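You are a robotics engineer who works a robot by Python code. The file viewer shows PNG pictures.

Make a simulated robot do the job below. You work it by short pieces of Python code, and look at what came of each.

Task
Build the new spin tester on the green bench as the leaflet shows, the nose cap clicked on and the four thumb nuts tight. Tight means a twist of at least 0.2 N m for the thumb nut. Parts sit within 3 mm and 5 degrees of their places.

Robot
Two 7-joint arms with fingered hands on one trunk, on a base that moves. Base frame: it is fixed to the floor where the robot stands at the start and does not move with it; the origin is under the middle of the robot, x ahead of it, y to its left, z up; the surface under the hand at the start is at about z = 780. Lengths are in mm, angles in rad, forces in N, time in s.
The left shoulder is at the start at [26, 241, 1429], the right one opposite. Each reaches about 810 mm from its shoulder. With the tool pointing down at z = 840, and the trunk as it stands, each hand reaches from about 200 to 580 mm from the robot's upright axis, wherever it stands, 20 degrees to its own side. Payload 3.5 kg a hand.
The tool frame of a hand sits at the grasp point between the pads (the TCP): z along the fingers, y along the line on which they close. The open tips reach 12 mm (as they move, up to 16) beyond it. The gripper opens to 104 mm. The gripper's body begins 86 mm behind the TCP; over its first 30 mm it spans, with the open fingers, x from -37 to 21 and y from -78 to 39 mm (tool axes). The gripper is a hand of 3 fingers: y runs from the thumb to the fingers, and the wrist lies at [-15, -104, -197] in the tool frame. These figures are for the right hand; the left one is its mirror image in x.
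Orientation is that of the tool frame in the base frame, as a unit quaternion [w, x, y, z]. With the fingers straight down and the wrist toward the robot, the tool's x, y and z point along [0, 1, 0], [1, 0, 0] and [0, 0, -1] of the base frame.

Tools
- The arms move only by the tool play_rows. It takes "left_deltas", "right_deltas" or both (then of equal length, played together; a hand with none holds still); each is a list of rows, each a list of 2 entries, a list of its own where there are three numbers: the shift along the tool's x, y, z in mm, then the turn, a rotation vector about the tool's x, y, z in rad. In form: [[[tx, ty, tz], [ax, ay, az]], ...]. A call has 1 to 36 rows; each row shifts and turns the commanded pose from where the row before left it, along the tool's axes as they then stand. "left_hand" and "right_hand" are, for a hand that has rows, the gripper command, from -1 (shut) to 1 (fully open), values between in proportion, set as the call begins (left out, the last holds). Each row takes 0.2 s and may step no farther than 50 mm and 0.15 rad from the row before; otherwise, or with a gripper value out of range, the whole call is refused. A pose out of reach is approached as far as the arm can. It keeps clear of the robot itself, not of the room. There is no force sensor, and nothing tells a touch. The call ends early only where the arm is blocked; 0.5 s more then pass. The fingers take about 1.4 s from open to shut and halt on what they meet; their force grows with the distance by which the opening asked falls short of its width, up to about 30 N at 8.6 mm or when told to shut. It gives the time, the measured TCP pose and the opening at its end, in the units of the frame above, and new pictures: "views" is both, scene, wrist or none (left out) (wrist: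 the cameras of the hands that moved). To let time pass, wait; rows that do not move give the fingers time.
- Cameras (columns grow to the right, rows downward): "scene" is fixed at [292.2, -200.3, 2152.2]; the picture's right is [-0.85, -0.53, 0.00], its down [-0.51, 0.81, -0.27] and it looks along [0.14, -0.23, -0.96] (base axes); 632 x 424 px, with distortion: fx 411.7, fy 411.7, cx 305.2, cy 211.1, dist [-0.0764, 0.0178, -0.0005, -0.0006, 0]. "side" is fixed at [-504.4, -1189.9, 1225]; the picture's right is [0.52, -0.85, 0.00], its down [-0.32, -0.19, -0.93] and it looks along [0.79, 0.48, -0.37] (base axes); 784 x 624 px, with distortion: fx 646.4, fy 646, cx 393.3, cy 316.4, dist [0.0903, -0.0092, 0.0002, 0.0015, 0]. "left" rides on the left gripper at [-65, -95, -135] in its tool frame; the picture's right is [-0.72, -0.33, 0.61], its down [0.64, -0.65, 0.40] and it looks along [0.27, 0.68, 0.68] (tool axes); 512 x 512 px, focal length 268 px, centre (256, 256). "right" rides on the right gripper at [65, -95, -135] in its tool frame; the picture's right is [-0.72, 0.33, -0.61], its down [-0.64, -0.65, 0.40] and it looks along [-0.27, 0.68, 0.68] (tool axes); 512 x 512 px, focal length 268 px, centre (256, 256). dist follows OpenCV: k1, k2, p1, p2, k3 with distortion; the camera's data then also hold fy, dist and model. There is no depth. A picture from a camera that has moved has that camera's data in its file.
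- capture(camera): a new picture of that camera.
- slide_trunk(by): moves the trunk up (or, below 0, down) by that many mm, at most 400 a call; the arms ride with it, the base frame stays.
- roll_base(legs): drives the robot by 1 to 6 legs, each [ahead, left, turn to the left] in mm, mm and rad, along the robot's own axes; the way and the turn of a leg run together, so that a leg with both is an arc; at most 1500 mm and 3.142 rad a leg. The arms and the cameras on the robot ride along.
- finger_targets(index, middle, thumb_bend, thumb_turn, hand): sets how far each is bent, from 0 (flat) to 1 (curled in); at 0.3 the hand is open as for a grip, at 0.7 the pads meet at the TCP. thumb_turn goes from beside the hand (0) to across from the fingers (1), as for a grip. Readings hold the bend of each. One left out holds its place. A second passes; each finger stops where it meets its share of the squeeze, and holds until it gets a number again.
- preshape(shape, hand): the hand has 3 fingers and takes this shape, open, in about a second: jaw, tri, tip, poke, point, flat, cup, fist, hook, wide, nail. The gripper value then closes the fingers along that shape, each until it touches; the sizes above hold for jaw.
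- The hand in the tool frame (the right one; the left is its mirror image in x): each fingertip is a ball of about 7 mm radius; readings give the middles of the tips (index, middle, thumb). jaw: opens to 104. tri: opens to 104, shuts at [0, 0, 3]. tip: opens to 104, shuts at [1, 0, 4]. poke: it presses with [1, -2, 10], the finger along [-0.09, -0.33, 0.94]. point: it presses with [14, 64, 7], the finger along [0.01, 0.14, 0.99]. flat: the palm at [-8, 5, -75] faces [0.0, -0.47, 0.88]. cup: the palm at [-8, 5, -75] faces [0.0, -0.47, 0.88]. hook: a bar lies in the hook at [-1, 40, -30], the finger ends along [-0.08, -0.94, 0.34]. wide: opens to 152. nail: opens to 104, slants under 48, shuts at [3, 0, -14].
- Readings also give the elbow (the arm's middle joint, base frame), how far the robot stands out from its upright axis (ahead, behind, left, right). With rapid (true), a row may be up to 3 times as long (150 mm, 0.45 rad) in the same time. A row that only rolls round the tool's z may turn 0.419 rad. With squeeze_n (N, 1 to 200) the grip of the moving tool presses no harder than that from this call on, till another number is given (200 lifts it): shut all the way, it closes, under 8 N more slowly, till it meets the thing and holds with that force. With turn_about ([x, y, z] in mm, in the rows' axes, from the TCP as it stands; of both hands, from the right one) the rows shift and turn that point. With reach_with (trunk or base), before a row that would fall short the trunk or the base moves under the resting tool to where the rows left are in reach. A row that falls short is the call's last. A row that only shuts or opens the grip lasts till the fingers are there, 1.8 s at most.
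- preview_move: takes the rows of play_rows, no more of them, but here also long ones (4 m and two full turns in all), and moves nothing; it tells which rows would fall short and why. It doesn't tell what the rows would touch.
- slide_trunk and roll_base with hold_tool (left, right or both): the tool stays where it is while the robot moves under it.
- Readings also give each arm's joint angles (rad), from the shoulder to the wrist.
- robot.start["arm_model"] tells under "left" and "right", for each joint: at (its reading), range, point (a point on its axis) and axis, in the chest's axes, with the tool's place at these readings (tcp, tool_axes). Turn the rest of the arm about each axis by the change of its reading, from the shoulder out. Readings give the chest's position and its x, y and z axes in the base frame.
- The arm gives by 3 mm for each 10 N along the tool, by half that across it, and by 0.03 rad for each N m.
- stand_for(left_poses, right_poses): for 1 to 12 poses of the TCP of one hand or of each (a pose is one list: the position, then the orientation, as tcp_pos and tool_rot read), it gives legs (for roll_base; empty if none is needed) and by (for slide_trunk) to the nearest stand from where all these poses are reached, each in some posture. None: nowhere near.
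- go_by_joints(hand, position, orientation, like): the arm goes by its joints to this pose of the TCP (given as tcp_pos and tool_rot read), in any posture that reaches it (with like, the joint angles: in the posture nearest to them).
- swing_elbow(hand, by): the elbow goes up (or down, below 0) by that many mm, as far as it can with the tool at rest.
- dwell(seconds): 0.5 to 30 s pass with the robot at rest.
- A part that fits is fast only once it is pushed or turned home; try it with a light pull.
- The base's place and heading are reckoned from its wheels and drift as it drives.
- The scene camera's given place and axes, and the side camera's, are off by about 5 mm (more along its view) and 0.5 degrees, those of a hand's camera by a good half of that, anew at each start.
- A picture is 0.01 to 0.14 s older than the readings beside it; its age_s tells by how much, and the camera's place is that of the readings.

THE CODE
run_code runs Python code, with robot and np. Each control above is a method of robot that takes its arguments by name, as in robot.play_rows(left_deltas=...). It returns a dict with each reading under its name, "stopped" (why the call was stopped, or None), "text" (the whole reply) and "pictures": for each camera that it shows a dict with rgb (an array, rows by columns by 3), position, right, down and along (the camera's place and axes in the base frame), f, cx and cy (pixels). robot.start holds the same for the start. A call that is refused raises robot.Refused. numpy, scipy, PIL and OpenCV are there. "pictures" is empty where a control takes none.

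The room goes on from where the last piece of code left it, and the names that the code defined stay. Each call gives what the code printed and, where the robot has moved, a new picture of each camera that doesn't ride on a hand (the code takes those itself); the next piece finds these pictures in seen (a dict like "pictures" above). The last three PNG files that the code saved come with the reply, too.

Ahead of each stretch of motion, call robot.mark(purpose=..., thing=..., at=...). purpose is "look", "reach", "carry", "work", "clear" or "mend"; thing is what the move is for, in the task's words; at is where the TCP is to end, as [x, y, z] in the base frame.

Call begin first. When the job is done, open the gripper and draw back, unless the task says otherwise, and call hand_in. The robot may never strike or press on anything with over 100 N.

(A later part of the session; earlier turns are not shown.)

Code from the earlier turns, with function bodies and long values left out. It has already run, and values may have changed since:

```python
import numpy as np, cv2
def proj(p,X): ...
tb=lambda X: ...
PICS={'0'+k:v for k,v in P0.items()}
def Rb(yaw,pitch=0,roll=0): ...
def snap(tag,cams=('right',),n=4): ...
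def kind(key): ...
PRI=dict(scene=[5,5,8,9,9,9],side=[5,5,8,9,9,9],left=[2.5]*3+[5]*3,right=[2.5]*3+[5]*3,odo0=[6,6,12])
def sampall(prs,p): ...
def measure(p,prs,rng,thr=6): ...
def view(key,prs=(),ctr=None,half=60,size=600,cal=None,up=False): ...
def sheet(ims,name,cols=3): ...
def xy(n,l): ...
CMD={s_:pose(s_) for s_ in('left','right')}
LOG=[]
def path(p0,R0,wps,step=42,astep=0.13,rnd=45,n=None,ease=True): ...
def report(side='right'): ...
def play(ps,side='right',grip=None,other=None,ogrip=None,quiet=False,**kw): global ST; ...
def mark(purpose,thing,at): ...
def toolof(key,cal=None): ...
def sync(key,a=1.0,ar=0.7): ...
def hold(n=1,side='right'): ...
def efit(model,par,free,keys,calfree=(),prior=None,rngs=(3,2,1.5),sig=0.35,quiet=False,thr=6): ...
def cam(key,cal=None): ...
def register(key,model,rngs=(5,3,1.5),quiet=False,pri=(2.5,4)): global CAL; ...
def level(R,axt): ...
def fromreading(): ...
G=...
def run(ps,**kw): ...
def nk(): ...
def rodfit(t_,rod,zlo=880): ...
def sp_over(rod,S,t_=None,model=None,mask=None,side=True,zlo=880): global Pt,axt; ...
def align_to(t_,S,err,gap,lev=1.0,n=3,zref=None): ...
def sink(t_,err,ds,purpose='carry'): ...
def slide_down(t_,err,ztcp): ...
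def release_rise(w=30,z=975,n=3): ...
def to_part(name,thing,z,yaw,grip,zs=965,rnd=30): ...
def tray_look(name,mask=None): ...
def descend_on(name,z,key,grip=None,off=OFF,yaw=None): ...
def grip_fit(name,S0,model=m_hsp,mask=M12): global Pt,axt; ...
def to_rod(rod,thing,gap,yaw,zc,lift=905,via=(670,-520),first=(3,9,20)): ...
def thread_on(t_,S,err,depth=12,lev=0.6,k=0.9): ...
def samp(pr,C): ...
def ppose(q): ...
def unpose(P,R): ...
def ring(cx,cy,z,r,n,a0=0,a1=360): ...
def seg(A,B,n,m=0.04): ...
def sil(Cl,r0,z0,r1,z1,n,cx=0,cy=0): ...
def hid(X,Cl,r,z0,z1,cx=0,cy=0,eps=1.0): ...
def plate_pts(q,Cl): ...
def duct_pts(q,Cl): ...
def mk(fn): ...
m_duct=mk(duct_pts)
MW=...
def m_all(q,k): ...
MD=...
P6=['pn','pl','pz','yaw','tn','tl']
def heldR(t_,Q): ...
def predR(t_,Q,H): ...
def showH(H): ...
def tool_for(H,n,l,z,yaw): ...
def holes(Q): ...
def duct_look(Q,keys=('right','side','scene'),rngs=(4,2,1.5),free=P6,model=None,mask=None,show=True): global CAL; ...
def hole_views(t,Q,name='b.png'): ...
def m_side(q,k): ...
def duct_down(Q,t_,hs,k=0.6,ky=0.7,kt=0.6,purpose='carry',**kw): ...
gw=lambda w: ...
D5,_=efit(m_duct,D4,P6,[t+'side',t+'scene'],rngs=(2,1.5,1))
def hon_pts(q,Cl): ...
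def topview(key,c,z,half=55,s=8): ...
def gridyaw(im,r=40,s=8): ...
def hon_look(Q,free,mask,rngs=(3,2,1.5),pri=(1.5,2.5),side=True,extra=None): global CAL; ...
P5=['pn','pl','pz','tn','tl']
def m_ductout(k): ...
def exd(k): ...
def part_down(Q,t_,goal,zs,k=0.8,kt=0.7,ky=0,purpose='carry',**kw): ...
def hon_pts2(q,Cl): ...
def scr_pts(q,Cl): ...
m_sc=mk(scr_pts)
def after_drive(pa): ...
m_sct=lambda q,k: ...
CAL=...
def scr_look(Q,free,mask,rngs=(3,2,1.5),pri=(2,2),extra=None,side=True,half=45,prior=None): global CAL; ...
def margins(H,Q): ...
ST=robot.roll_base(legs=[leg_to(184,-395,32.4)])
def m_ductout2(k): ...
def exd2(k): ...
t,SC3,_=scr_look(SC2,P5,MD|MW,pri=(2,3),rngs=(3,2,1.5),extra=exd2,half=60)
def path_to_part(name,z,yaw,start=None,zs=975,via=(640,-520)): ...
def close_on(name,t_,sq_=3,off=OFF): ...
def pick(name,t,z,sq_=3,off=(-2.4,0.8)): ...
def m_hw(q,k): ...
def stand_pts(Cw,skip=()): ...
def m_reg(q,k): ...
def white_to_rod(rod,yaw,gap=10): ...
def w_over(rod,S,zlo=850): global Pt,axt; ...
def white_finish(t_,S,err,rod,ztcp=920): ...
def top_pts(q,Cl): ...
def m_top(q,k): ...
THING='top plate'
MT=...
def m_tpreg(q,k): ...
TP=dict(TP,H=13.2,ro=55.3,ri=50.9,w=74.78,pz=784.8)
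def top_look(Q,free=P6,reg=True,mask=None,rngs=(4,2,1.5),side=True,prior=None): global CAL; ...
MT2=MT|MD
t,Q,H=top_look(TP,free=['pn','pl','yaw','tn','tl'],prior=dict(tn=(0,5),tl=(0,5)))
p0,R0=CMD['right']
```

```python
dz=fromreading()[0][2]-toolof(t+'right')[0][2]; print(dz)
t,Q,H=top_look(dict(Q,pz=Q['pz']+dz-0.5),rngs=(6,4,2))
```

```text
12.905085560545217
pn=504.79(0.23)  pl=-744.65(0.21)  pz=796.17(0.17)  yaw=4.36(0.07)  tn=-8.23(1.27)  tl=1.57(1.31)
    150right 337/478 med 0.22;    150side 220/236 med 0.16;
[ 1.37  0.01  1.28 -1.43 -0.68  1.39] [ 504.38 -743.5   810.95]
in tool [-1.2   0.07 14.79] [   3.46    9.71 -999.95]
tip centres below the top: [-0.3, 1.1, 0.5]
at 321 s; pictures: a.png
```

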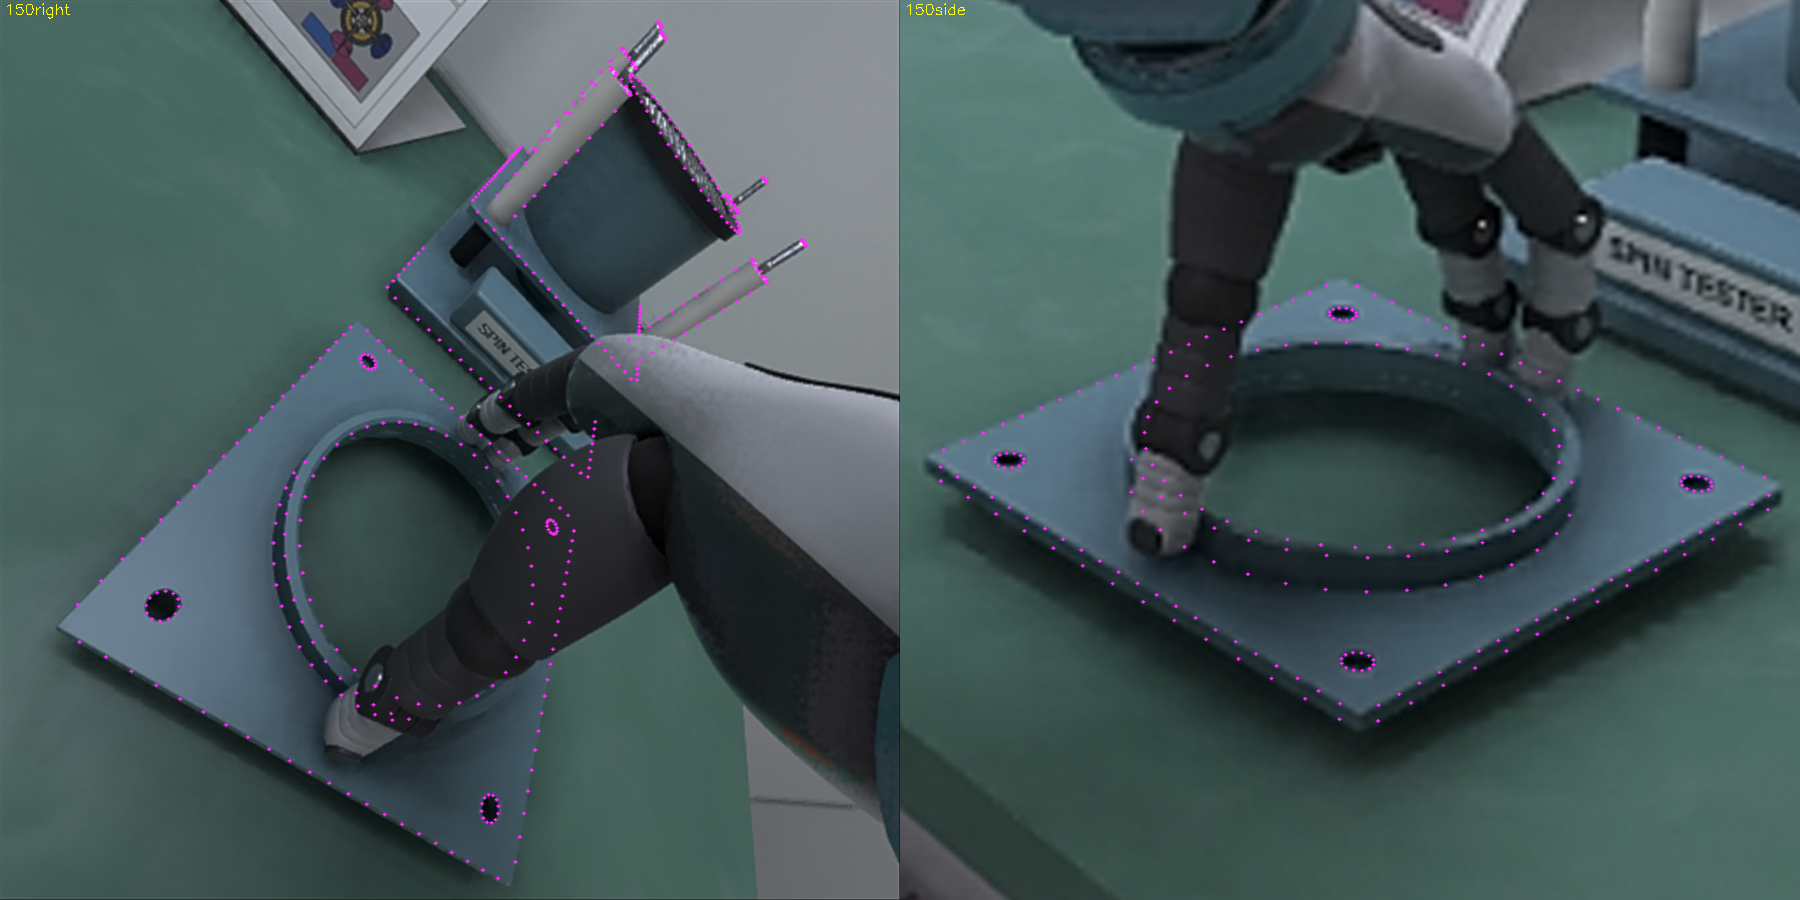

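```python
H0=H; p0,R0=CMD['right']; mark('carry',THING,p0+[0,0,14])
play([(p0+[0,0,h],R0) for h in (1.5,4,7,10,12.5,14)]); print(ST['right_fingertips'])
t_=t
t,Q,H=top_look(dict(Q,pz=Q['pz']+14),rngs=(5,3,2)); print(H[0]-H0[0])
```

```text
right t=322.9 at [ 504.49 -742.43  822.9 ] yaw 3.7 meas-cmd [-0.23  0.68 -3.41] rot [ 1.86 -3.25 -4.61] w=57.9 q=[-0.894, 0.258, 0.335, 1.614, 0.312, -0.182, 0.326] chest z 1421.2 stopped=None
[[5.4, 34.7, 3.4], [-11.3, 36.3, 3.6], [-0.4, -38.2, 3.2]]
pn=503.50(0.39)  pl=-747.49(0.32)  pz=814.65(0.32)  yaw=4.91(0.12)  tn=-9.10(2.71)  tl=1.47(3.61)
    151right 222/478 med 0.19;    151side 74/236 med 0.30;
[ 1.6  -0.94  1.85 -0.31  0.84 -0.79] [ 504.46 -742.82  826.11]
in tool [-4.62 -1.47 11.43] [   3.7     8.95 -999.95]
tip centres below the top: [4.8, 5.1, 5.3]
[-3.42 -1.54 -3.36]
at 323 s; pictures: scene, side, a.png
```

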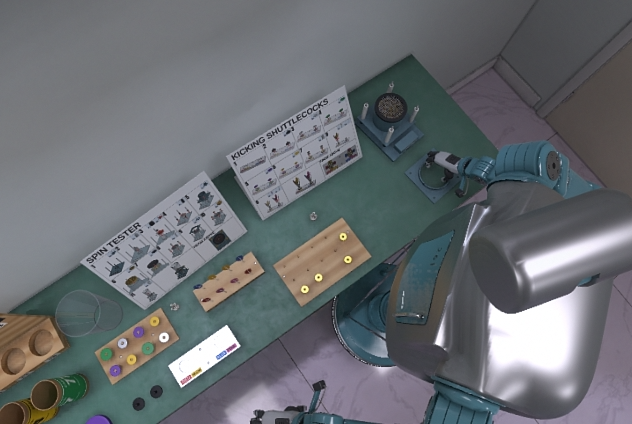

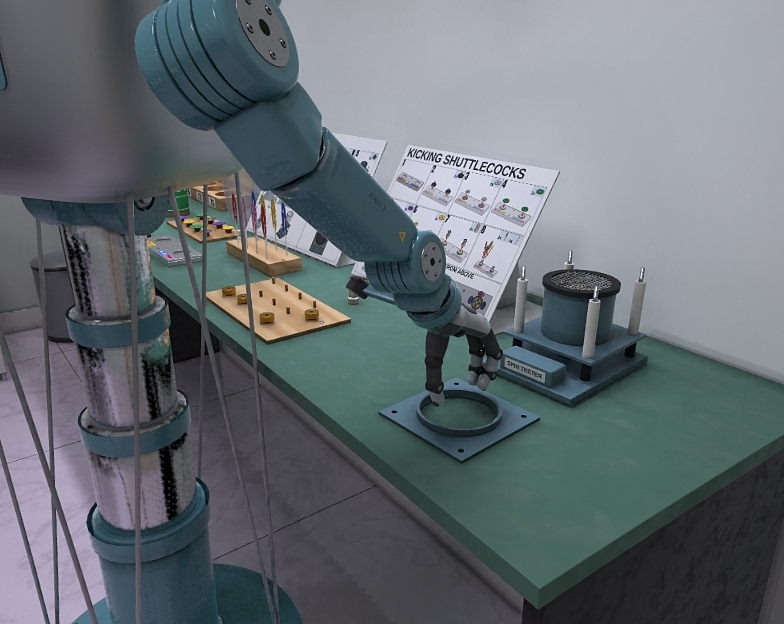

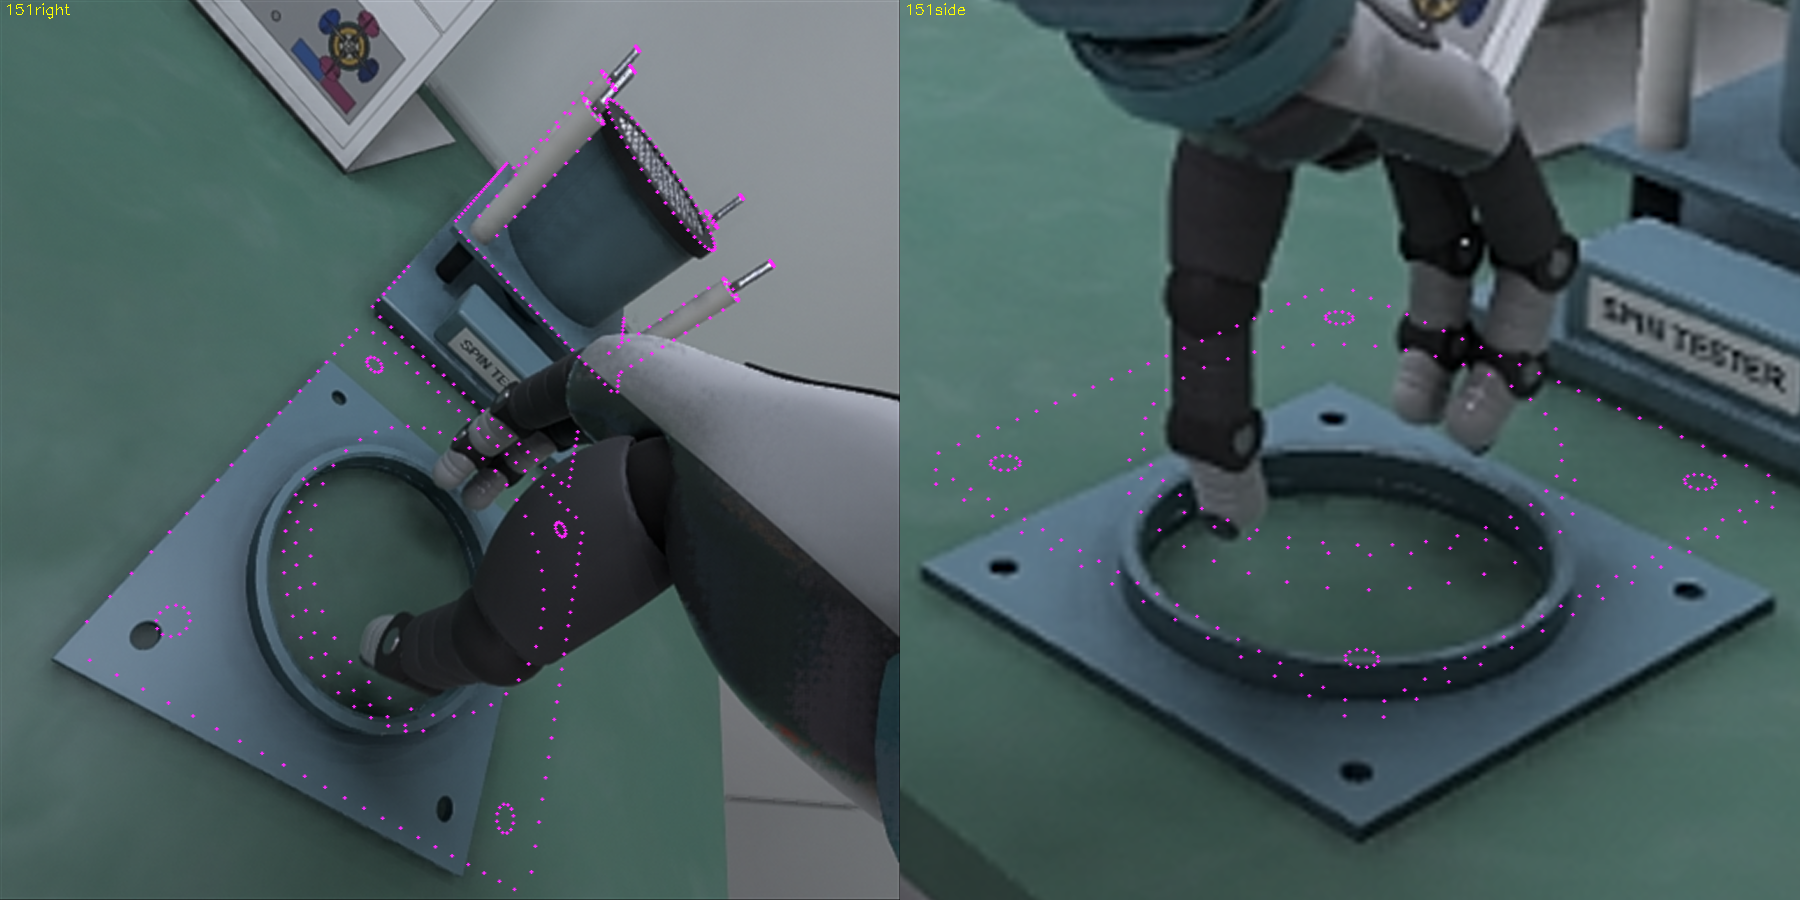

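```python
TPn,_=efit(m_top,TP,['pn','pl','yaw'],[t+'side',t+'right'],rngs=(6,4,2,1.5))
for k,p in PICS.items():
    if k.endswith('right') and k[0].isdigit() and 'st' in p and 171<p['st']['clock']<240:
        print(k,p['st']['clock'],p['st']['right_width'],p['st']['right_bend'],p['st']['right_fingertips'],'e_'+k in CAL)
print(ST['text'])
```

```text
pn=503.08(0.05)  pl=-746.43(0.06)  yaw=4.83(0.05)
    151side 233/236 med 0.42;    151right 142/208 med 0.33;
70right 172.2 104.3 [0.32, 0.33, 0.34, 0.97] [[7.0, 58.6, 3.4], [-10.9, 54.5, 3.9], [0.2, -59.0, 3.1]] True
71right 174.0 96.7 [0.3, 0.34, 0.33, 0.97] [[7.0, 58.6, 3.4], [-11.3, 54.1, 3.4], [0.2, -59.0, 3.1]] True
72right 174.0 96.7 [0.3, 0.34, 0.33, 0.97] [[7.0, 58.6, 3.4], [-11.3, 54.1, 3.4], [0.2, -59.0, 3.1]] True
73right 175.0 100.3 [0.3, 0.33, 0.32, 0.98] [[7.0, 58.6, 3.4], [-11.7, 54.7, 5.6], [-0.6, -57.9, 1.6]] True
74right 179.0 97.7 [0.31, 0.32, 0.22, 0.98] [[5.8, 56.3, 4.4], [-11.6, 56.3, 4.3], [-0.5, -57.4, 1.6]] True
75right 180.5 94.6 [0.3, 0.34, 0.35, 0.97] [[5.8, 56.6, 3.0], [-11.3, 53.9, 4.3], [-1.6, -58.4, 1.6]] True
76right 182.0 120.2 [0.26, 0.27, 0.04, 0.99] [[6.4, 67.4, -1.8], [-11.1, 65.3, 1.6], [-0.4, -65.8, -1.9]] True
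77right 183.0 108.0 [0.3, 0.34, 0.38, 0.97] [[6.6, 61.0, 2.2], [-10.6, 53.9, 3.7], [1.0, -64.8, -1.1]] True
78right 184.1 100.1 [0.33, 0.34, 0.38, 0.97] [[5.3, 57.0, 1.7], [-10.8, 52.6, 2.8], [0.7, -59.3, 1.0]] True
79right 185.4 95.9 [0.32, 0.34, 0.36, 0.97] [[6.0, 57.5, 1.5], [-10.8, 52.6, 2.8], [0.7, -59.3, 1.0]] True
80right 186.9 105.7 [0.3, 0.34, 0.38, 0.96] [[6.1, 59.8, 2.5], [-11.7, 54.2, 3.9], [1.8, -58.3, 1.1]] True
81right 188.2 94.6 [0.31, 0.33, 0.37, 0.96] [[6.4, 60.4, 2.0], [-11.7, 54.2, 3.9], [3.4, -56.3, 1.4]] True
82right 190.0 96.2 [0.3, 0.33, 0.37, 0.96] [[6.4, 60.4, 2.0], [-11.5, 54.9, 4.3], [5.3, -56.4, 2.0]] True
83right 191.7 96.4 [0.3, 0.33, 0.38, 0.96] [[6.0, 60.9, 1.0], [-11.5, 54.9, 4.3], [4.1, -56.4, 2.9]] True
84right 193.0 96.8 [0.3, 0.33, 0.38, 0.96] [[6.0, 60.9, 1.0], [-13.2, 55.0, 3.8], [4.1, -56.4, 2.9]] True
85right 194.5 96.4 [0.3, 0.32, 0.39, 0.96] [[6.0, 60.9, 1.0], [-12.2, 55.7, 4.4], [3.8, -54.1, 2.0]] True
86right 196.3 126.5 [0.24, 0.24, 0.0, 1.0] [[6.5, 69.8, -4.2], [-11.0, 70.5, -3.5], [0.0, -70.4, -4.4]] False
87right 197.6 126.4 [0.24, 0.24, 0.0, 1.0] [[6.5, 69.8, -4.2], [-11.0, 70.5, -3.5], [0.0, -70.4, -4.4]] False
88right 200.4 33.8 [0.57, 0.57, 0.57, 1.0] [[6.4, 24.5, 4.0], [-11.4, 24.4, 4.4], [0.2, -24.5, 3.0]] True
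89right 201.6 24.2 [0.59, 0.59, 0.61, 1.0] [[5.9, 19.9, 4.3], [-10.0, 21.6, 4.2], [0.0, -19.8, 2.9]] True
90right 202.7 12.6 [0.65, 0.65, 0.65, 1.0] [[6.4, 12.4, 5.2], [-11.3, 14.3, 4.4], [-0.1, -14.3, 2.6]] True
91right 203.8 14.3 [0.68, 0.66, 0.65, 1.0] [[6.6, 10.3, 3.0], [-11.3, 14.3, 4.4], [-0.2, -13.1, 1.5]] True
92right 205.0 13.3 [0.69, 0.66, 0.65, 1.0] [[6.4, 9.4, 3.2], [-11.3, 14.3, 4.4], [0.3, -12.1, 2.1]] True
93right 207.0 13.3 [0.69, 0.66, 0.65, 1.0] [[6.0, 9.0, 3.0], [-11.3, 14.3, 4.4], [0.3, -12.1, 2.1]] False
94right 207.0 13.3 [0.69, 0.66, 0.65, 1.0] [[6.0, 9.0, 3.0], [-11.3, 14.3, 4.4], [0.3, -12.1, 2.1]] True
95right 209.8 13.3 [0.69, 0.66, 0.65, 1.0] [[6.0, 9.0, 3.0], [-11.3, 14.3, 4.4], [0.3, -12.1, 2.1]] False
96right 209.8 13.3 [0.69, 0.66, 0.65, 1.0] [[6.0, 9.0, 3.0], [-11.3, 14.3, 4.4], [0.3, -12.1, 2.1]] True
97right 211.1 13.3 [0.69, 0.66, 0.65, 1.0] [[6.0, 9.0, 3.0], [-11.3, 14.3, 4.4], [0.3, -12.1, 2.1]] True
98right 212.4 13.3 [0.69, 0.66, 0.65, 1.0] [[6.0, 9.0, 3.0], [-11.3, 14.3, 4.4], [0.3, -12.1, 2.1]] True
99right 213.9 30.8 [0.59, 0.59, 0.58, 1.0] [[5.6, 22.0, 3.3], [-10.9, 21.9, 3.9], [-0.5, -23.0, 2.9]] True
100right 214.8 30.6 [0.59, 0.59, 0.58, 1.0] [[5.6, 22.0, 3.3], [-10.9, 21.9, 3.9], [-0.5, -23.0, 2.9]] False
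101right 218.1 126.1 [0.25, 0.24, 0.0, 1.0] [[5.9, 69.1, -4.5], [-11.0, 70.4, -3.5], [-0.3, -70.3, -3.9]] True
102right 220.4 126.1 [0.25, 0.24, 0.0, 1.0] [[5.9, 69.1, -4.5], [-11.0, 70.4, -3.5], [-0.3, -70.3, -3.9]] True
103right 222.0 122.3 [0.25, 0.25, 0.0, 1.0] [[6.4, 66.9, -3.2], [-10.4, 68.1, -0.7], [0.1, -68.2, -3.7]] True
104right 222.9 122.3 [0.26, 0.25, 0.01, 0.98] [[5.2, 66.3, -3.2], [-10.4, 68.1, -0.7], [-0.1, -68.7, -3.5]] True
105right 224.3 103.6 [0.29, 0.31, 0.34, 0.97] [[5.9, 58.4, 2.5], [-11.3, 57.9, 3.8], [-1.6, -61.9, 0.6]] True
106right 225.0 103.0 [0.29, 0.31, 0.34, 0.97] [[5.8, 58.3, 3.1], [-10.7, 57.4, 4.2], [-1.7, -61.8, 0.0]] True
107right 226.1 104.0 [0.29, 0.31, 0.3, 0.97] [[5.7, 59.3, 2.1], [-11.1, 58.1, 4.4], [0.0, -62.8, 1.6]] True
108right 228.2 102.7 [0.29, 0.31, 0.33, 0.97] [[5.5, 57.7, 2.6], [-11.1, 58.1, 4.4], [0.8, -63.0, 1.3]] True
109right 230.1 102.6 [0.29, 0.31, 0.3, 0.97] [[5.5, 57.7, 2.6], [-11.1, 58.1, 4.4], [0.8, -63.0, 1.3]] True
110right 232.5 102.6 [0.29, 0.31, 0.3, 0.97] [[5.5, 57.7, 2.6], [-11.1, 58.1, 4.4], [0.8, -63.0, 1.3]] False
111right 232.5 102.6 [0.29, 0.31, 0.3, 0.97] [[5.5, 57.7, 2.6], [-11.1, 58.1, 4.4], [0.8, -63.0, 1.3]] True
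112right 237.1 102.7 [0.3, 0.31, 0.33, 0.97] [[5.5, 57.7, 2.6], [-11.1, 58.1, 4.4], [0.8, -63.0, 1.3]] False
113right 237.1 102.7 [0.3, 0.31, 0.33, 0.97] [[5.5, 57.7, 2.6], [-11.1, 58.1, 4.4], [0.8, -63.0, 1.3]] True
114right 238.3 103.1 [0.3, 0.31, 0.33, 0.97] [[5.4, 59.3, 2.8], [-11.1, 58.1, 4.4], [0.8, -63.0, 1.3]] True
115right 239.6 123.7 [0.26, 0.25, 0.0, 0.98] [[6.4, 68.1, -2.8], [-10.4, 68.1, -2.5], [0.3, -69.0, -2.7]] True
clock: 322.9
left_tcp_pos: [241.5, 4.6, 1027.6]
left_tool_rot: [0.002, 0.426, 0.905, 0.001]
left_width: 103.4
left_shape: jaw
left_bend: [0.3, 0.3, 0.3, 0.97]
left_fingertips: [[-6.4, 58.4, 3.7], [12.2, 59.5, 3.3], [-0.6, -58.6, 1.9]]
left_joint angles: [-0.384, 0.202, 0.4, 2.307, 0.141, -1.36, 0.337]
left_elbow: [-98.2, -145.9, 1138.8]
right_tcp_pos: [178.9, -879.6, 822.9]
right_tool_rot: [0.007, 0.814, 0.581, 0.006]
right_width: 57.9
right_shape: wide
right_bend: [0.49, 0.48, 0.47, 1.0]
right_fingertips: [[5.4, 34.7, 3.4], [-11.3, 36.3, 3.6], [-0.4, -38.2, 3.2]]
right_joint angles: [-0.894, 0.258, 0.335, 1.614, 0.312, -0.182, 0.326]
right_elbow: [-110.5, -797.1, 1218.9]
right joints allow a turn about the tool's z of: [0.349, -5.061]
trunk travel left (down, up): [-515.0, 239.0]
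robot x, y, heading: [18.4, -442.4, 0.173]
stands out: [362.0, 251.0, 458.0, 508.0]
chest position: [24.1, -442.6, 1421.2]
chest axes: [[0.985, 0.1717, -0.019], [-0.1718, 0.9851, 0.0], [0.0187, 0.0033, 0.9998]]
at 323 s; pictures: none, as the robot has not moved
```

```python
def fit_hist(tag,model,Q0,zs,free=P6,keys=('right','side')):
    T,R=toolof(tag+'right'); best=None
    ks=[tag+k for k in keys if tag+k in PICS]
    for dz in zs:
        c=tb(T+R@np.array([-1.5,-1,dz])); Q=dict(Q0,pn=c[0],pl=c[1],pz=c[2],tn=0,tl=0)
        Q,_=efit(model,Q,free,ks,rngs=(6,4,2,1.5),quiet=True)
        sc=0
        for k in ks:
            p=cam(k); m,n,w=measure(p,model(Q,k),1.5); e=((proj(p,sampall(model(Q,k),p)[0])-m)*n).sum(1); sc+=(w*(np.abs(e)<0.5)).sum()
        if best is None or sc>best[0]: best=(sc,Q)
    H=heldR(tag,best[1]); print(tag,PICS[tag+'right']['st']['clock'],round(best[0]),H[0].round(2),(H[1][:,2]*1000).round(0)); return best[1]
for tag in ('107','108','109','111','113','114'):
    try: fit_hist(tag,m_sc,SC3,(9,11),free=P5)
    except Exception as e: print(tag,e)
for tag in ('70','71','73','74','78','79','82','83','84'):
    try: fit_hist(tag,m_duct,D5,(58,64,70,76))
    except Exception as e: print(tag,e)
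```

```text
107 226.1 86 [-1.44 -1.04 10.94] [   -3.    12. -1000.]
108 228.2 86 [-1.53 -1.57 11.81] [   25.    15. -1000.]
109 230.1 74 [-1.86 -1.47 12.09] [  29.   13. -999.]
111 232.5 79 [-1.91 -1.21 12.49] [   30.     9. -1000.]
113 237.1 82 [-2.29 -1.6  11.59] [  31.   14. -999.]
114 238.3 92 [-2.31 -1.62 10.91] [  34.   15. -999.]
70 172.2 162 [-2.62  0.59 69.91] [    1.     3. -1000.]
71 174.0 168 [-4.19 -1.83 72.92] [  15.   37. -999.]
73 175.0 166 [-2.09 -1.39 73.24] [ -13.   33. -999.]
74 179.0 297 [-3.03 -6.54 77.51] [  -3.  112. -994.]
78 184.1 296 [-1.13 -0.48 63.67] [   11.    -8. -1000.]
79 185.4 267 [-0.71 -0.38 65.02] [    6.    -6. -1000.]
82 190.0 274 [-2.58 -7.01 58.81] [ -66.  127. -990.]
83 191.7 268 [-3.02 -6.86 58.89] [ -63.  131. -989.]
84 193.0 270 [-3.31 -7.12 58.81] [ -60.  135. -989.]
at 323 s; pictures: none, as the robot has not moved
```

```python
def tool_ray(key,uv,x):
    p=cam(key); T,R=toolof(key); d=p['along']+p['right']*(uv[0]-p['cx'])/p['f']+p['down']*(uv[1]-p['cy'])/p['f']
    o=R.T@(p['position']-T); d=R.T@d; return o+d*(x-o[0])/d[0]
for key,uv in (('147right',(424/2,825/2)),('149right',(213,390)),('151right',(223,364)),('131right',(231,341))):
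    tip=np.array(PICS[key]['st']['right_fingertips'][2]); j=tool_ray(key,uv,9.5); v=tip-j
    print(key,tip,j.round(1),'len',np.hypot(v[1],v[2]).round(1),'slant inward',np.degrees(np.arctan2(v[1],v[2])).round(1))
ims=[]
for tg in ('148','149','150','151','86'):
    if tg+'side' in PICS:
        T,R=toolof(tg+'right'); pr=[('p',np.array([T+R@np.array(f) for f in PICS[tg+'right']['st']['right_fingertips']]),np.tile([1.,0,0],(3,1)))]
        ims.append(view(tg+'side',pr,ctr=T+R@[0,0,-25],half=62,size=640))
sheet(ims[:3],'a.png'); sheet(ims[3:],'b.png')
print([ (s['clock'],s['right_width']) for _,_,s in LOG if s['right_width']>128])
print([ (k,p['st']['right_width']) for k,p in PICS.items() if 'st' in p and p['st']['right_width']>128])
```

```text
147right [  0.2 -69.7  -4.8] [  9.5 -66.9 -28.6] len 23.9 slant inward -6.6
149right [  0.4 -62.4   1.5] [  9.5 -57.8 -21.4] len 23.4 slant inward -11.3
151right [ -0.4 -38.2   3.2] [  9.5 -45.7 -20. ] len 24.4 slant inward 18.0
131right [ -0.4 -22.5   2.7] [  9.5 -33.1 -17.6] len 22.9 slant inward 27.5
[]
[('68right', 149.7), ('68side', 149.7)]
at 323 s; pictures: a.png, b.png
```

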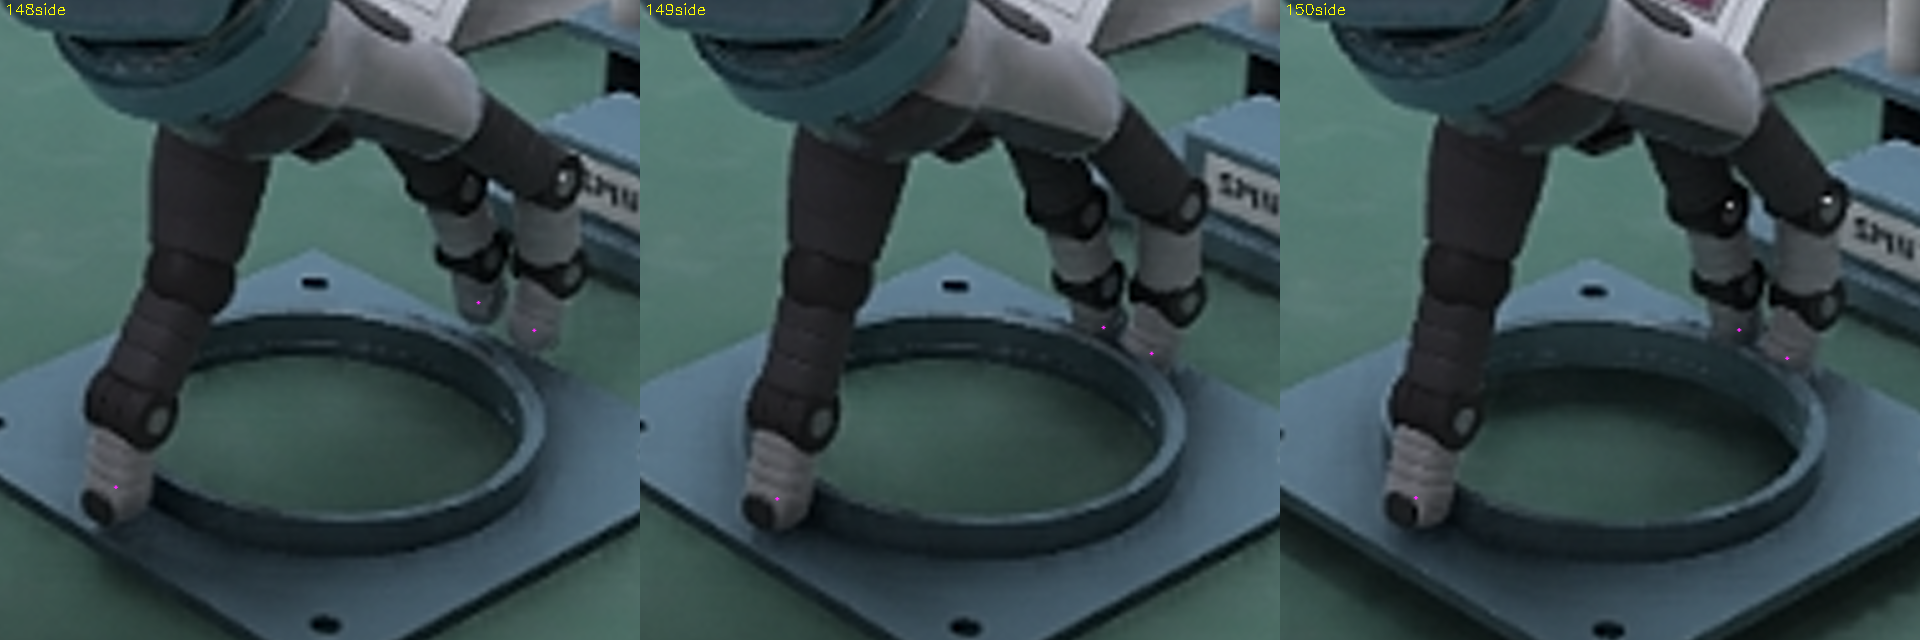

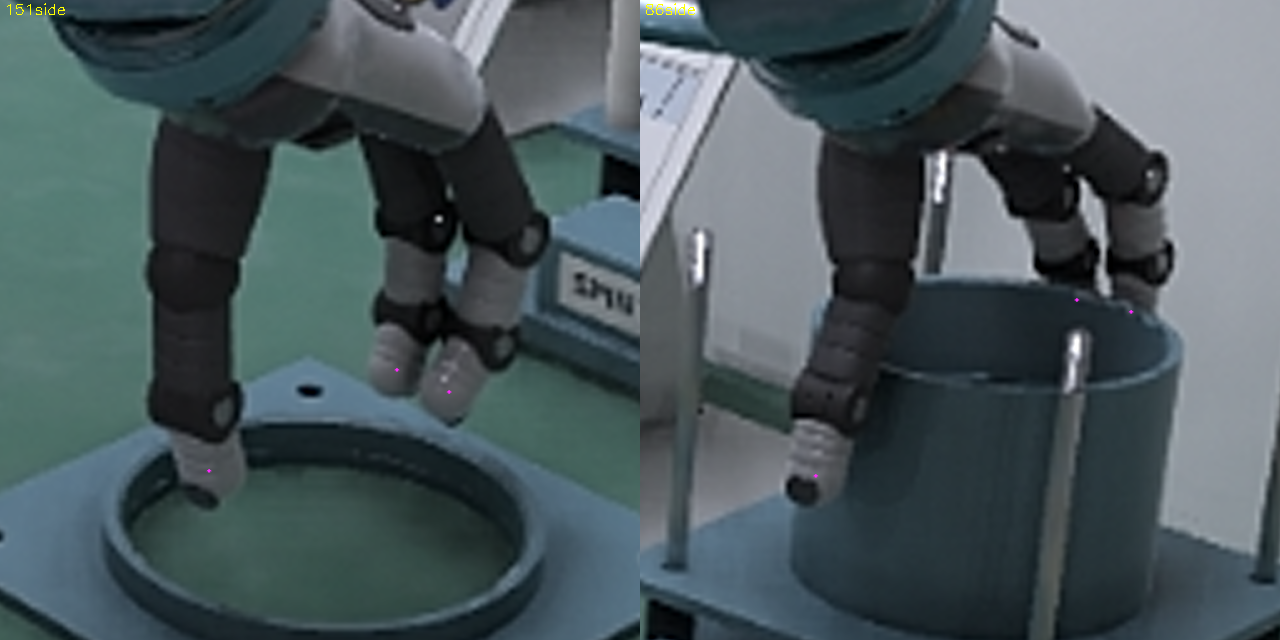

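```python
print(PICS['68right']['st']['right_fingertips'],PICS['68right']['st']['right_bend'])
rows=sorted({(round(np.mean([f[0][1],f[1][1]]),1),round(f[0][2],1),round(f[1][2],1),round(f[2][1],1),round(f[2][2],1),b[0],b[2],w) for f,b,w in [(s['right_fingertips'],s['right_bend'],s['right_width']) for _,_,s in LOG]+[(p['st']['right_fingertips'],p['st']['right_bend'],p['st']['right_width']) for p in PICS.values() if 'st' in p] if f[0][1]>26})
for r in rows: print(r)
T,R=toolof('68right'); pr=[('p',np.array([T+R@np.array(f) for f in PICS['68right']['st']['right_fingertips']]),np.tile([1.,0,0],(3,1)))]
sheet([view('68side',pr,ctr=T+R@[0,0,-25],half=90,size=800),view('68right',pr,ctr=(256,256),half=256,size=800)],'a.png')
print(TPn)
```

```text
[[5.7, 81.8, -12.7], [-11.5, 80.6, -11.2], [1.4, -82.5, -14.4]] [0.15, 0.18, 0.0, 1.0]
(np.float64(11.2), 2.8, -52.0, -26.9, 3.2, 0.56, 0.54, 40.0)
(np.float64(11.8), 4.4, -52.0, -26.9, 3.2, 0.54, 0.55, 39.9)
(np.float64(13.2), 3.2, -47.6, -29.7, 2.4, 0.51, 0.49, 47.9)
(np.float64(18.4), 3.3, -47.6, -38.3, 4.2, 0.44, 0.47, 62.8)
(np.float64(18.7), 4.3, -46.8, -42.7, 3.0, 0.43, 0.44, 67.5)
(np.float64(25.6), 3.2, -43.9, -57.4, 2.0, 0.32, 0.34, 95.9)
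(np.float64(26.4), 2.9, -48.1, -59.5, 1.8, 0.31, 0.33, 96.3)
(np.float64(27.0), 3.0, -46.9, -59.9, 1.9, 0.31, 0.34, 98.5)
(np.float64(28.8), 3.9, 3.3, -29.4, 2.2, 0.53, 0.54, 44.1)
(np.float64(28.8), 3.9, 3.8, -29.4, 2.2, 0.53, 0.54, 43.6)
(np.float64(35.5), 3.4, 3.6, -38.2, 3.2, 0.49, 0.47, 57.9)
(np.float64(39.8), 4.7, 3.9, -40.1, 3.0, 0.44, 0.44, 68.3)
(np.float64(54.8), 1.7, 2.8, -59.3, 1.0, 0.33, 0.38, 100.1)
(np.float64(55.0), 1.5, 2.8, -59.3, 1.0, 0.32, 0.36, 95.9)
(np.float64(55.2), 3.0, 4.3, -58.4, 1.6, 0.3, 0.35, 94.6)
(np.float64(56.3), 4.4, 4.3, -57.4, 1.6, 0.31, 0.22, 97.7)
(np.float64(56.4), 3.4, 3.4, -59.0, 3.1, 0.3, 0.33, 96.7)
(np.float64(56.6), 3.4, 3.9, -59.0, 3.1, 0.32, 0.34, 104.3)
(np.float64(56.6), 3.4, 5.6, -57.9, 1.6, 0.3, 0.32, 100.3)
(np.float64(57.0), 2.5, 3.9, -58.3, 1.1, 0.3, 0.38, 105.7)
(np.float64(57.3), 2.0, 3.9, -56.3, 1.4, 0.31, 0.37, 94.6)
(np.float64(57.4), 2.2, 3.7, -64.8, -1.1, 0.3, 0.38, 108.0)
(np.float64(57.6), 2.0, 4.3, -56.4, 2.0, 0.3, 0.37, 96.2)
(np.float64(57.8), 3.1, 4.2, -61.8, 0.0, 0.29, 0.34, 103.0)
(np.float64(57.9), 1.0, 4.3, -56.4, 2.9, 0.3, 0.38, 96.4)
(np.float64(57.9), 2.6, 4.4, -63.0, 1.3, 0.29, 0.3, 102.6)
(np.float64(57.9), 2.6, 4.4, -63.0, 1.3, 0.29, 0.33, 102.7)
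(np.float64(57.9), 2.6, 4.4, -63.0, 1.3, 0.3, 0.33, 102.7)
(np.float64(57.9), 2.6, 4.5, -59.2, 1.7, 0.3, 0.3, 103.4)
(np.float64(58.0), 1.0, 3.8, -56.4, 2.9, 0.3, 0.38, 96.8)
(np.float64(58.2), 2.5, 3.8, -61.9, 0.6, 0.29, 0.34, 103.6)
(np.float64(58.3), 1.0, 4.4, -54.1, 2.0, 0.3, 0.39, 96.4)
(np.float64(58.7), 2.1, 4.4, -62.8, 1.6, 0.29, 0.3, 104.0)
(np.float64(58.7), 2.8, 4.4, -63.0, 1.3, 0.3, 0.33, 103.1)
(np.float64(58.7), 3.2, 2.8, -59.4, 2.4, 0.3, 0.34, 96.4)
(np.float64(59.8), 1.9, 3.2, -62.4, 1.5, 0.3, 0.29, 106.1)
(np.float64(61.3), 2.0, 3.0, -62.4, 1.5, 0.29, 0.27, 107.3)
(np.float64(66.4), -1.8, 1.6, -65.8, -1.9, 0.26, 0.04, 120.2)
(np.float64(67.2), -3.2, -0.7, -68.7, -3.5, 0.26, 0.01, 122.3)
(np.float64(67.5), -3.2, -0.7, -68.2, -3.7, 0.25, 0.0, 122.3)
(np.float64(68.0), -2.0, -1.8, -69.8, -4.0, 0.25, 0.0, 123.7)
(np.float64(68.1), -2.8, -2.5, -69.5, -4.2, 0.26, 0.0, 123.7)
(np.float64(68.1), -2.8, -2.5, -69.0, -2.7, 0.26, 0.0, 123.7)
(np.float64(68.4), -2.8, -1.6, -69.7, -4.8, 0.25, 0.0, 123.9)
(np.float64(69.8), -4.5, -3.5, -70.3, -3.9, 0.25, 0.0, 126.1)
(np.float64(70.2), -4.2, -3.5, -70.4, -4.4, 0.24, 0.0, 126.4)
(np.float64(70.2), -4.2, -3.5, -70.4, -4.4, 0.24, 0.0, 126.5)
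(np.float64(81.2), -12.7, -11.2, -82.5, -14.4, 0.15, 0.0, 149.7)
{'pn': np.float64(503.0843308216376), 'pl': np.float64(-746.4332091444493), 'pz': 784.8, 'yaw': np.float64(4.829347785121751), 'tn': 0, 'tl': 0, 'w': 74.78, 't': 4.05, 'hs': 59.84, 'hr': 3.7, 'ro': 55.3, 'ri': 50.9, 'H': 13.2}
at 323 s; pictures: a.png
```

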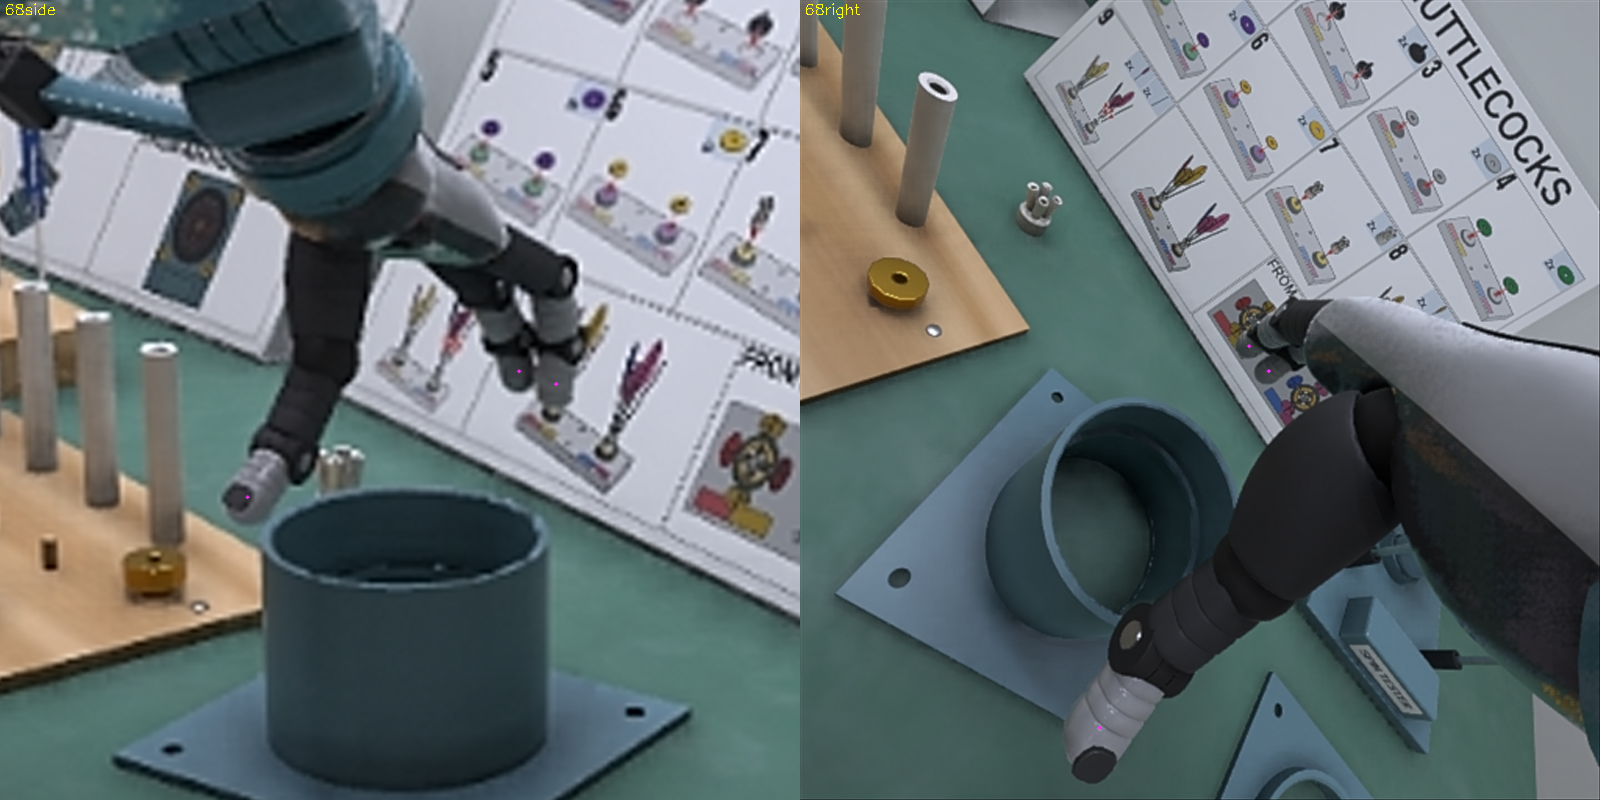

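```python
TP=TPn; register(t+'right',m_tpreg,rngs=(4,2,1.5)); sync(t+'right',1,1)
def plane_pose(tips,Q,zc,yaw,gap=0.0,rt=6.0):
    """tool pose with the three tip centres level at zc and the two fingers rt+gap from the ring's wall"""
    I,M,Tm=[np.array(f,float) for f in tips]; n=np.cross(I-M,(I+M)/2-Tm); n/=np.linalg.norm(n); n*=np.sign(n[2])
    R=level(Rb(yaw),-n); F=(I+M)/2; u=R@(F-Tm); u/=np.linalg.norm(u)
    d=np.sqrt((Q['ro']+rt+gap)**2-(np.linalg.norm(I-M)/2)**2)
    return np.r_[xy(Q['pn'],Q['pl']),zc]+u*d-R@F,R
tips=[[5.8,79.6,-11.2],[-11.3,79.4,-10.3],[0,-43.5,2.8]]
p1,R1=plane_pose(tips,TP,788.85+7+13,TP['yaw'],gap=4)
print(tb(p1),tb(R1[:,2])*1000,[round((p1+R1@f)[2],1) for f in tips])
p0,R0=CMD['right']; mark('mend',THING,p1)
run(path(p0,R0,[(p0*0.45+p1*0.55+[0,0,10],None),(p1,R1)],n=7,rnd=10),grip=gw(146),squeeze_n=4)
ST=robot.finger_targets(thumb_bend=0.34,hand='right'); report('right'); print(ST['right_fingertips'],ST['right_bend'])
```

```text
151right 345/478 med 0.22;
e [ 2.3  -1.02  1.42  0.3   2.85 -0.07] tcp [ 504.26 -743.01  826.64]
[ 487.56 -746.57  806.82] [-105.8   -60.07 -992.57] [np.float64(808.8), np.float64(808.8), np.float64(808.8)]
right t=324.8 at [ 489.2  -743.72  802.4 ] yaw 4.5 meas-cmd [ 1.65  2.85 -4.42] rot [-0.83 -6.01 -2.11] w=147.6 q=[-0.852, 0.264, 0.312, 1.588, 0.279, -0.318, 0.307] chest z 1421.2 stopped=None
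right t=326.1 at [ 489.29 -743.69  802.5 ] yaw 4.5 meas-cmd [ 1.74  2.89 -4.32] rot [-0.83 -6.01 -2.11] w=131.8 q=[-0.852, 0.264, 0.312, 1.588, 0.279, -0.316, 0.307] chest z 1421.2 stopped=None
[[6.1, 79.4, -11.8], [-10.9, 79.8, -10.3], [-1.3, -67.6, -3.3]] [0.17, 0.18, 0.07, 1.0]
at 326 s; pictures: scene, side
```

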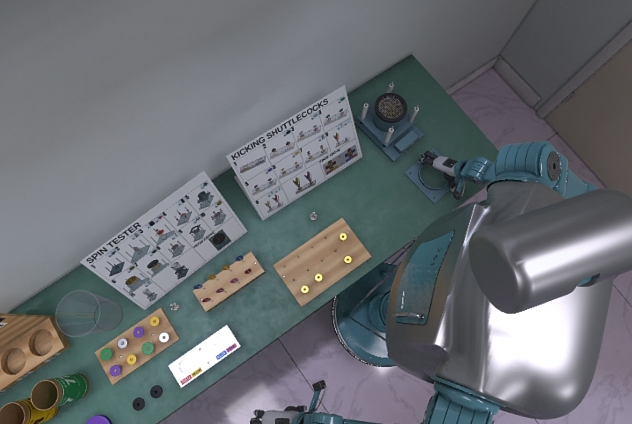

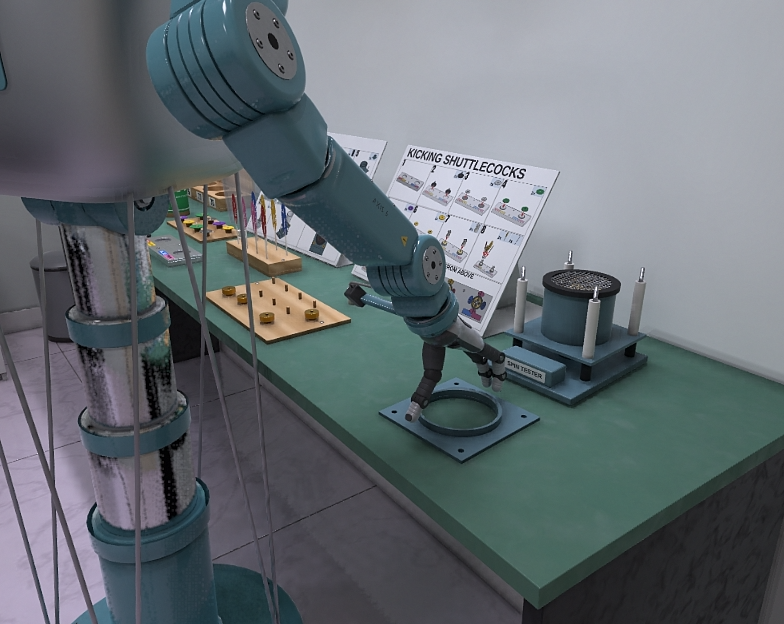

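```python
t=nk(); snap(t,('right','side'),3)
MT3=MT|MD|MW; PICS[t+'right']['mask']=MT3
register(t+'right',m_tpreg,rngs=(4,2,1.5))
def tips_vs(t,Q,tips=None):
    T,R=toolof(t+'right'); P,Rp=ppose(Q)
    for nm,f in zip(('index','middle','thumb'),tips or ST['right_fingertips']):
        l=Rp.T@(T+R@np.array(f)-P); print(nm,'from wall %.1f'%(np.hypot(l[0],l[1])-Q['ro']),'over plate %.1f'%(l[2]-Q['t']),'side %.1f'%l[1],end=' | ')
    print()
tips_vs(t,TP); tips_vs(t,TP,tips)
sheet([view(t+'right',m_tpreg(G,t+'right'),ctr=(256,300),half=210,size=900),view(t+'side',[],ctr=ppose(TP)[0]+[0,0,15],half=70,size=900)],'a.png')
```

```text
152right 324/478 med 0.26;
e [ 0.12 -1.87  2.19  1.11 -0.15  0.01] tcp [ 487.92 -745.35  806.44]
index from wall 10.5 over plate 20.5 side 8.9 | middle from wall 10.7 over plate 19.9 side -8.1 | thumb from wall 26.6 over plate 28.2 side 1.4 | 
index from wall 10.6 over plate 19.9 side 8.6 | middle from wall 10.3 over plate 19.9 side -8.5 | thumb from wall 3.3 over plate 19.5 side 2.3 |
at 326 s; pictures: a.png
```

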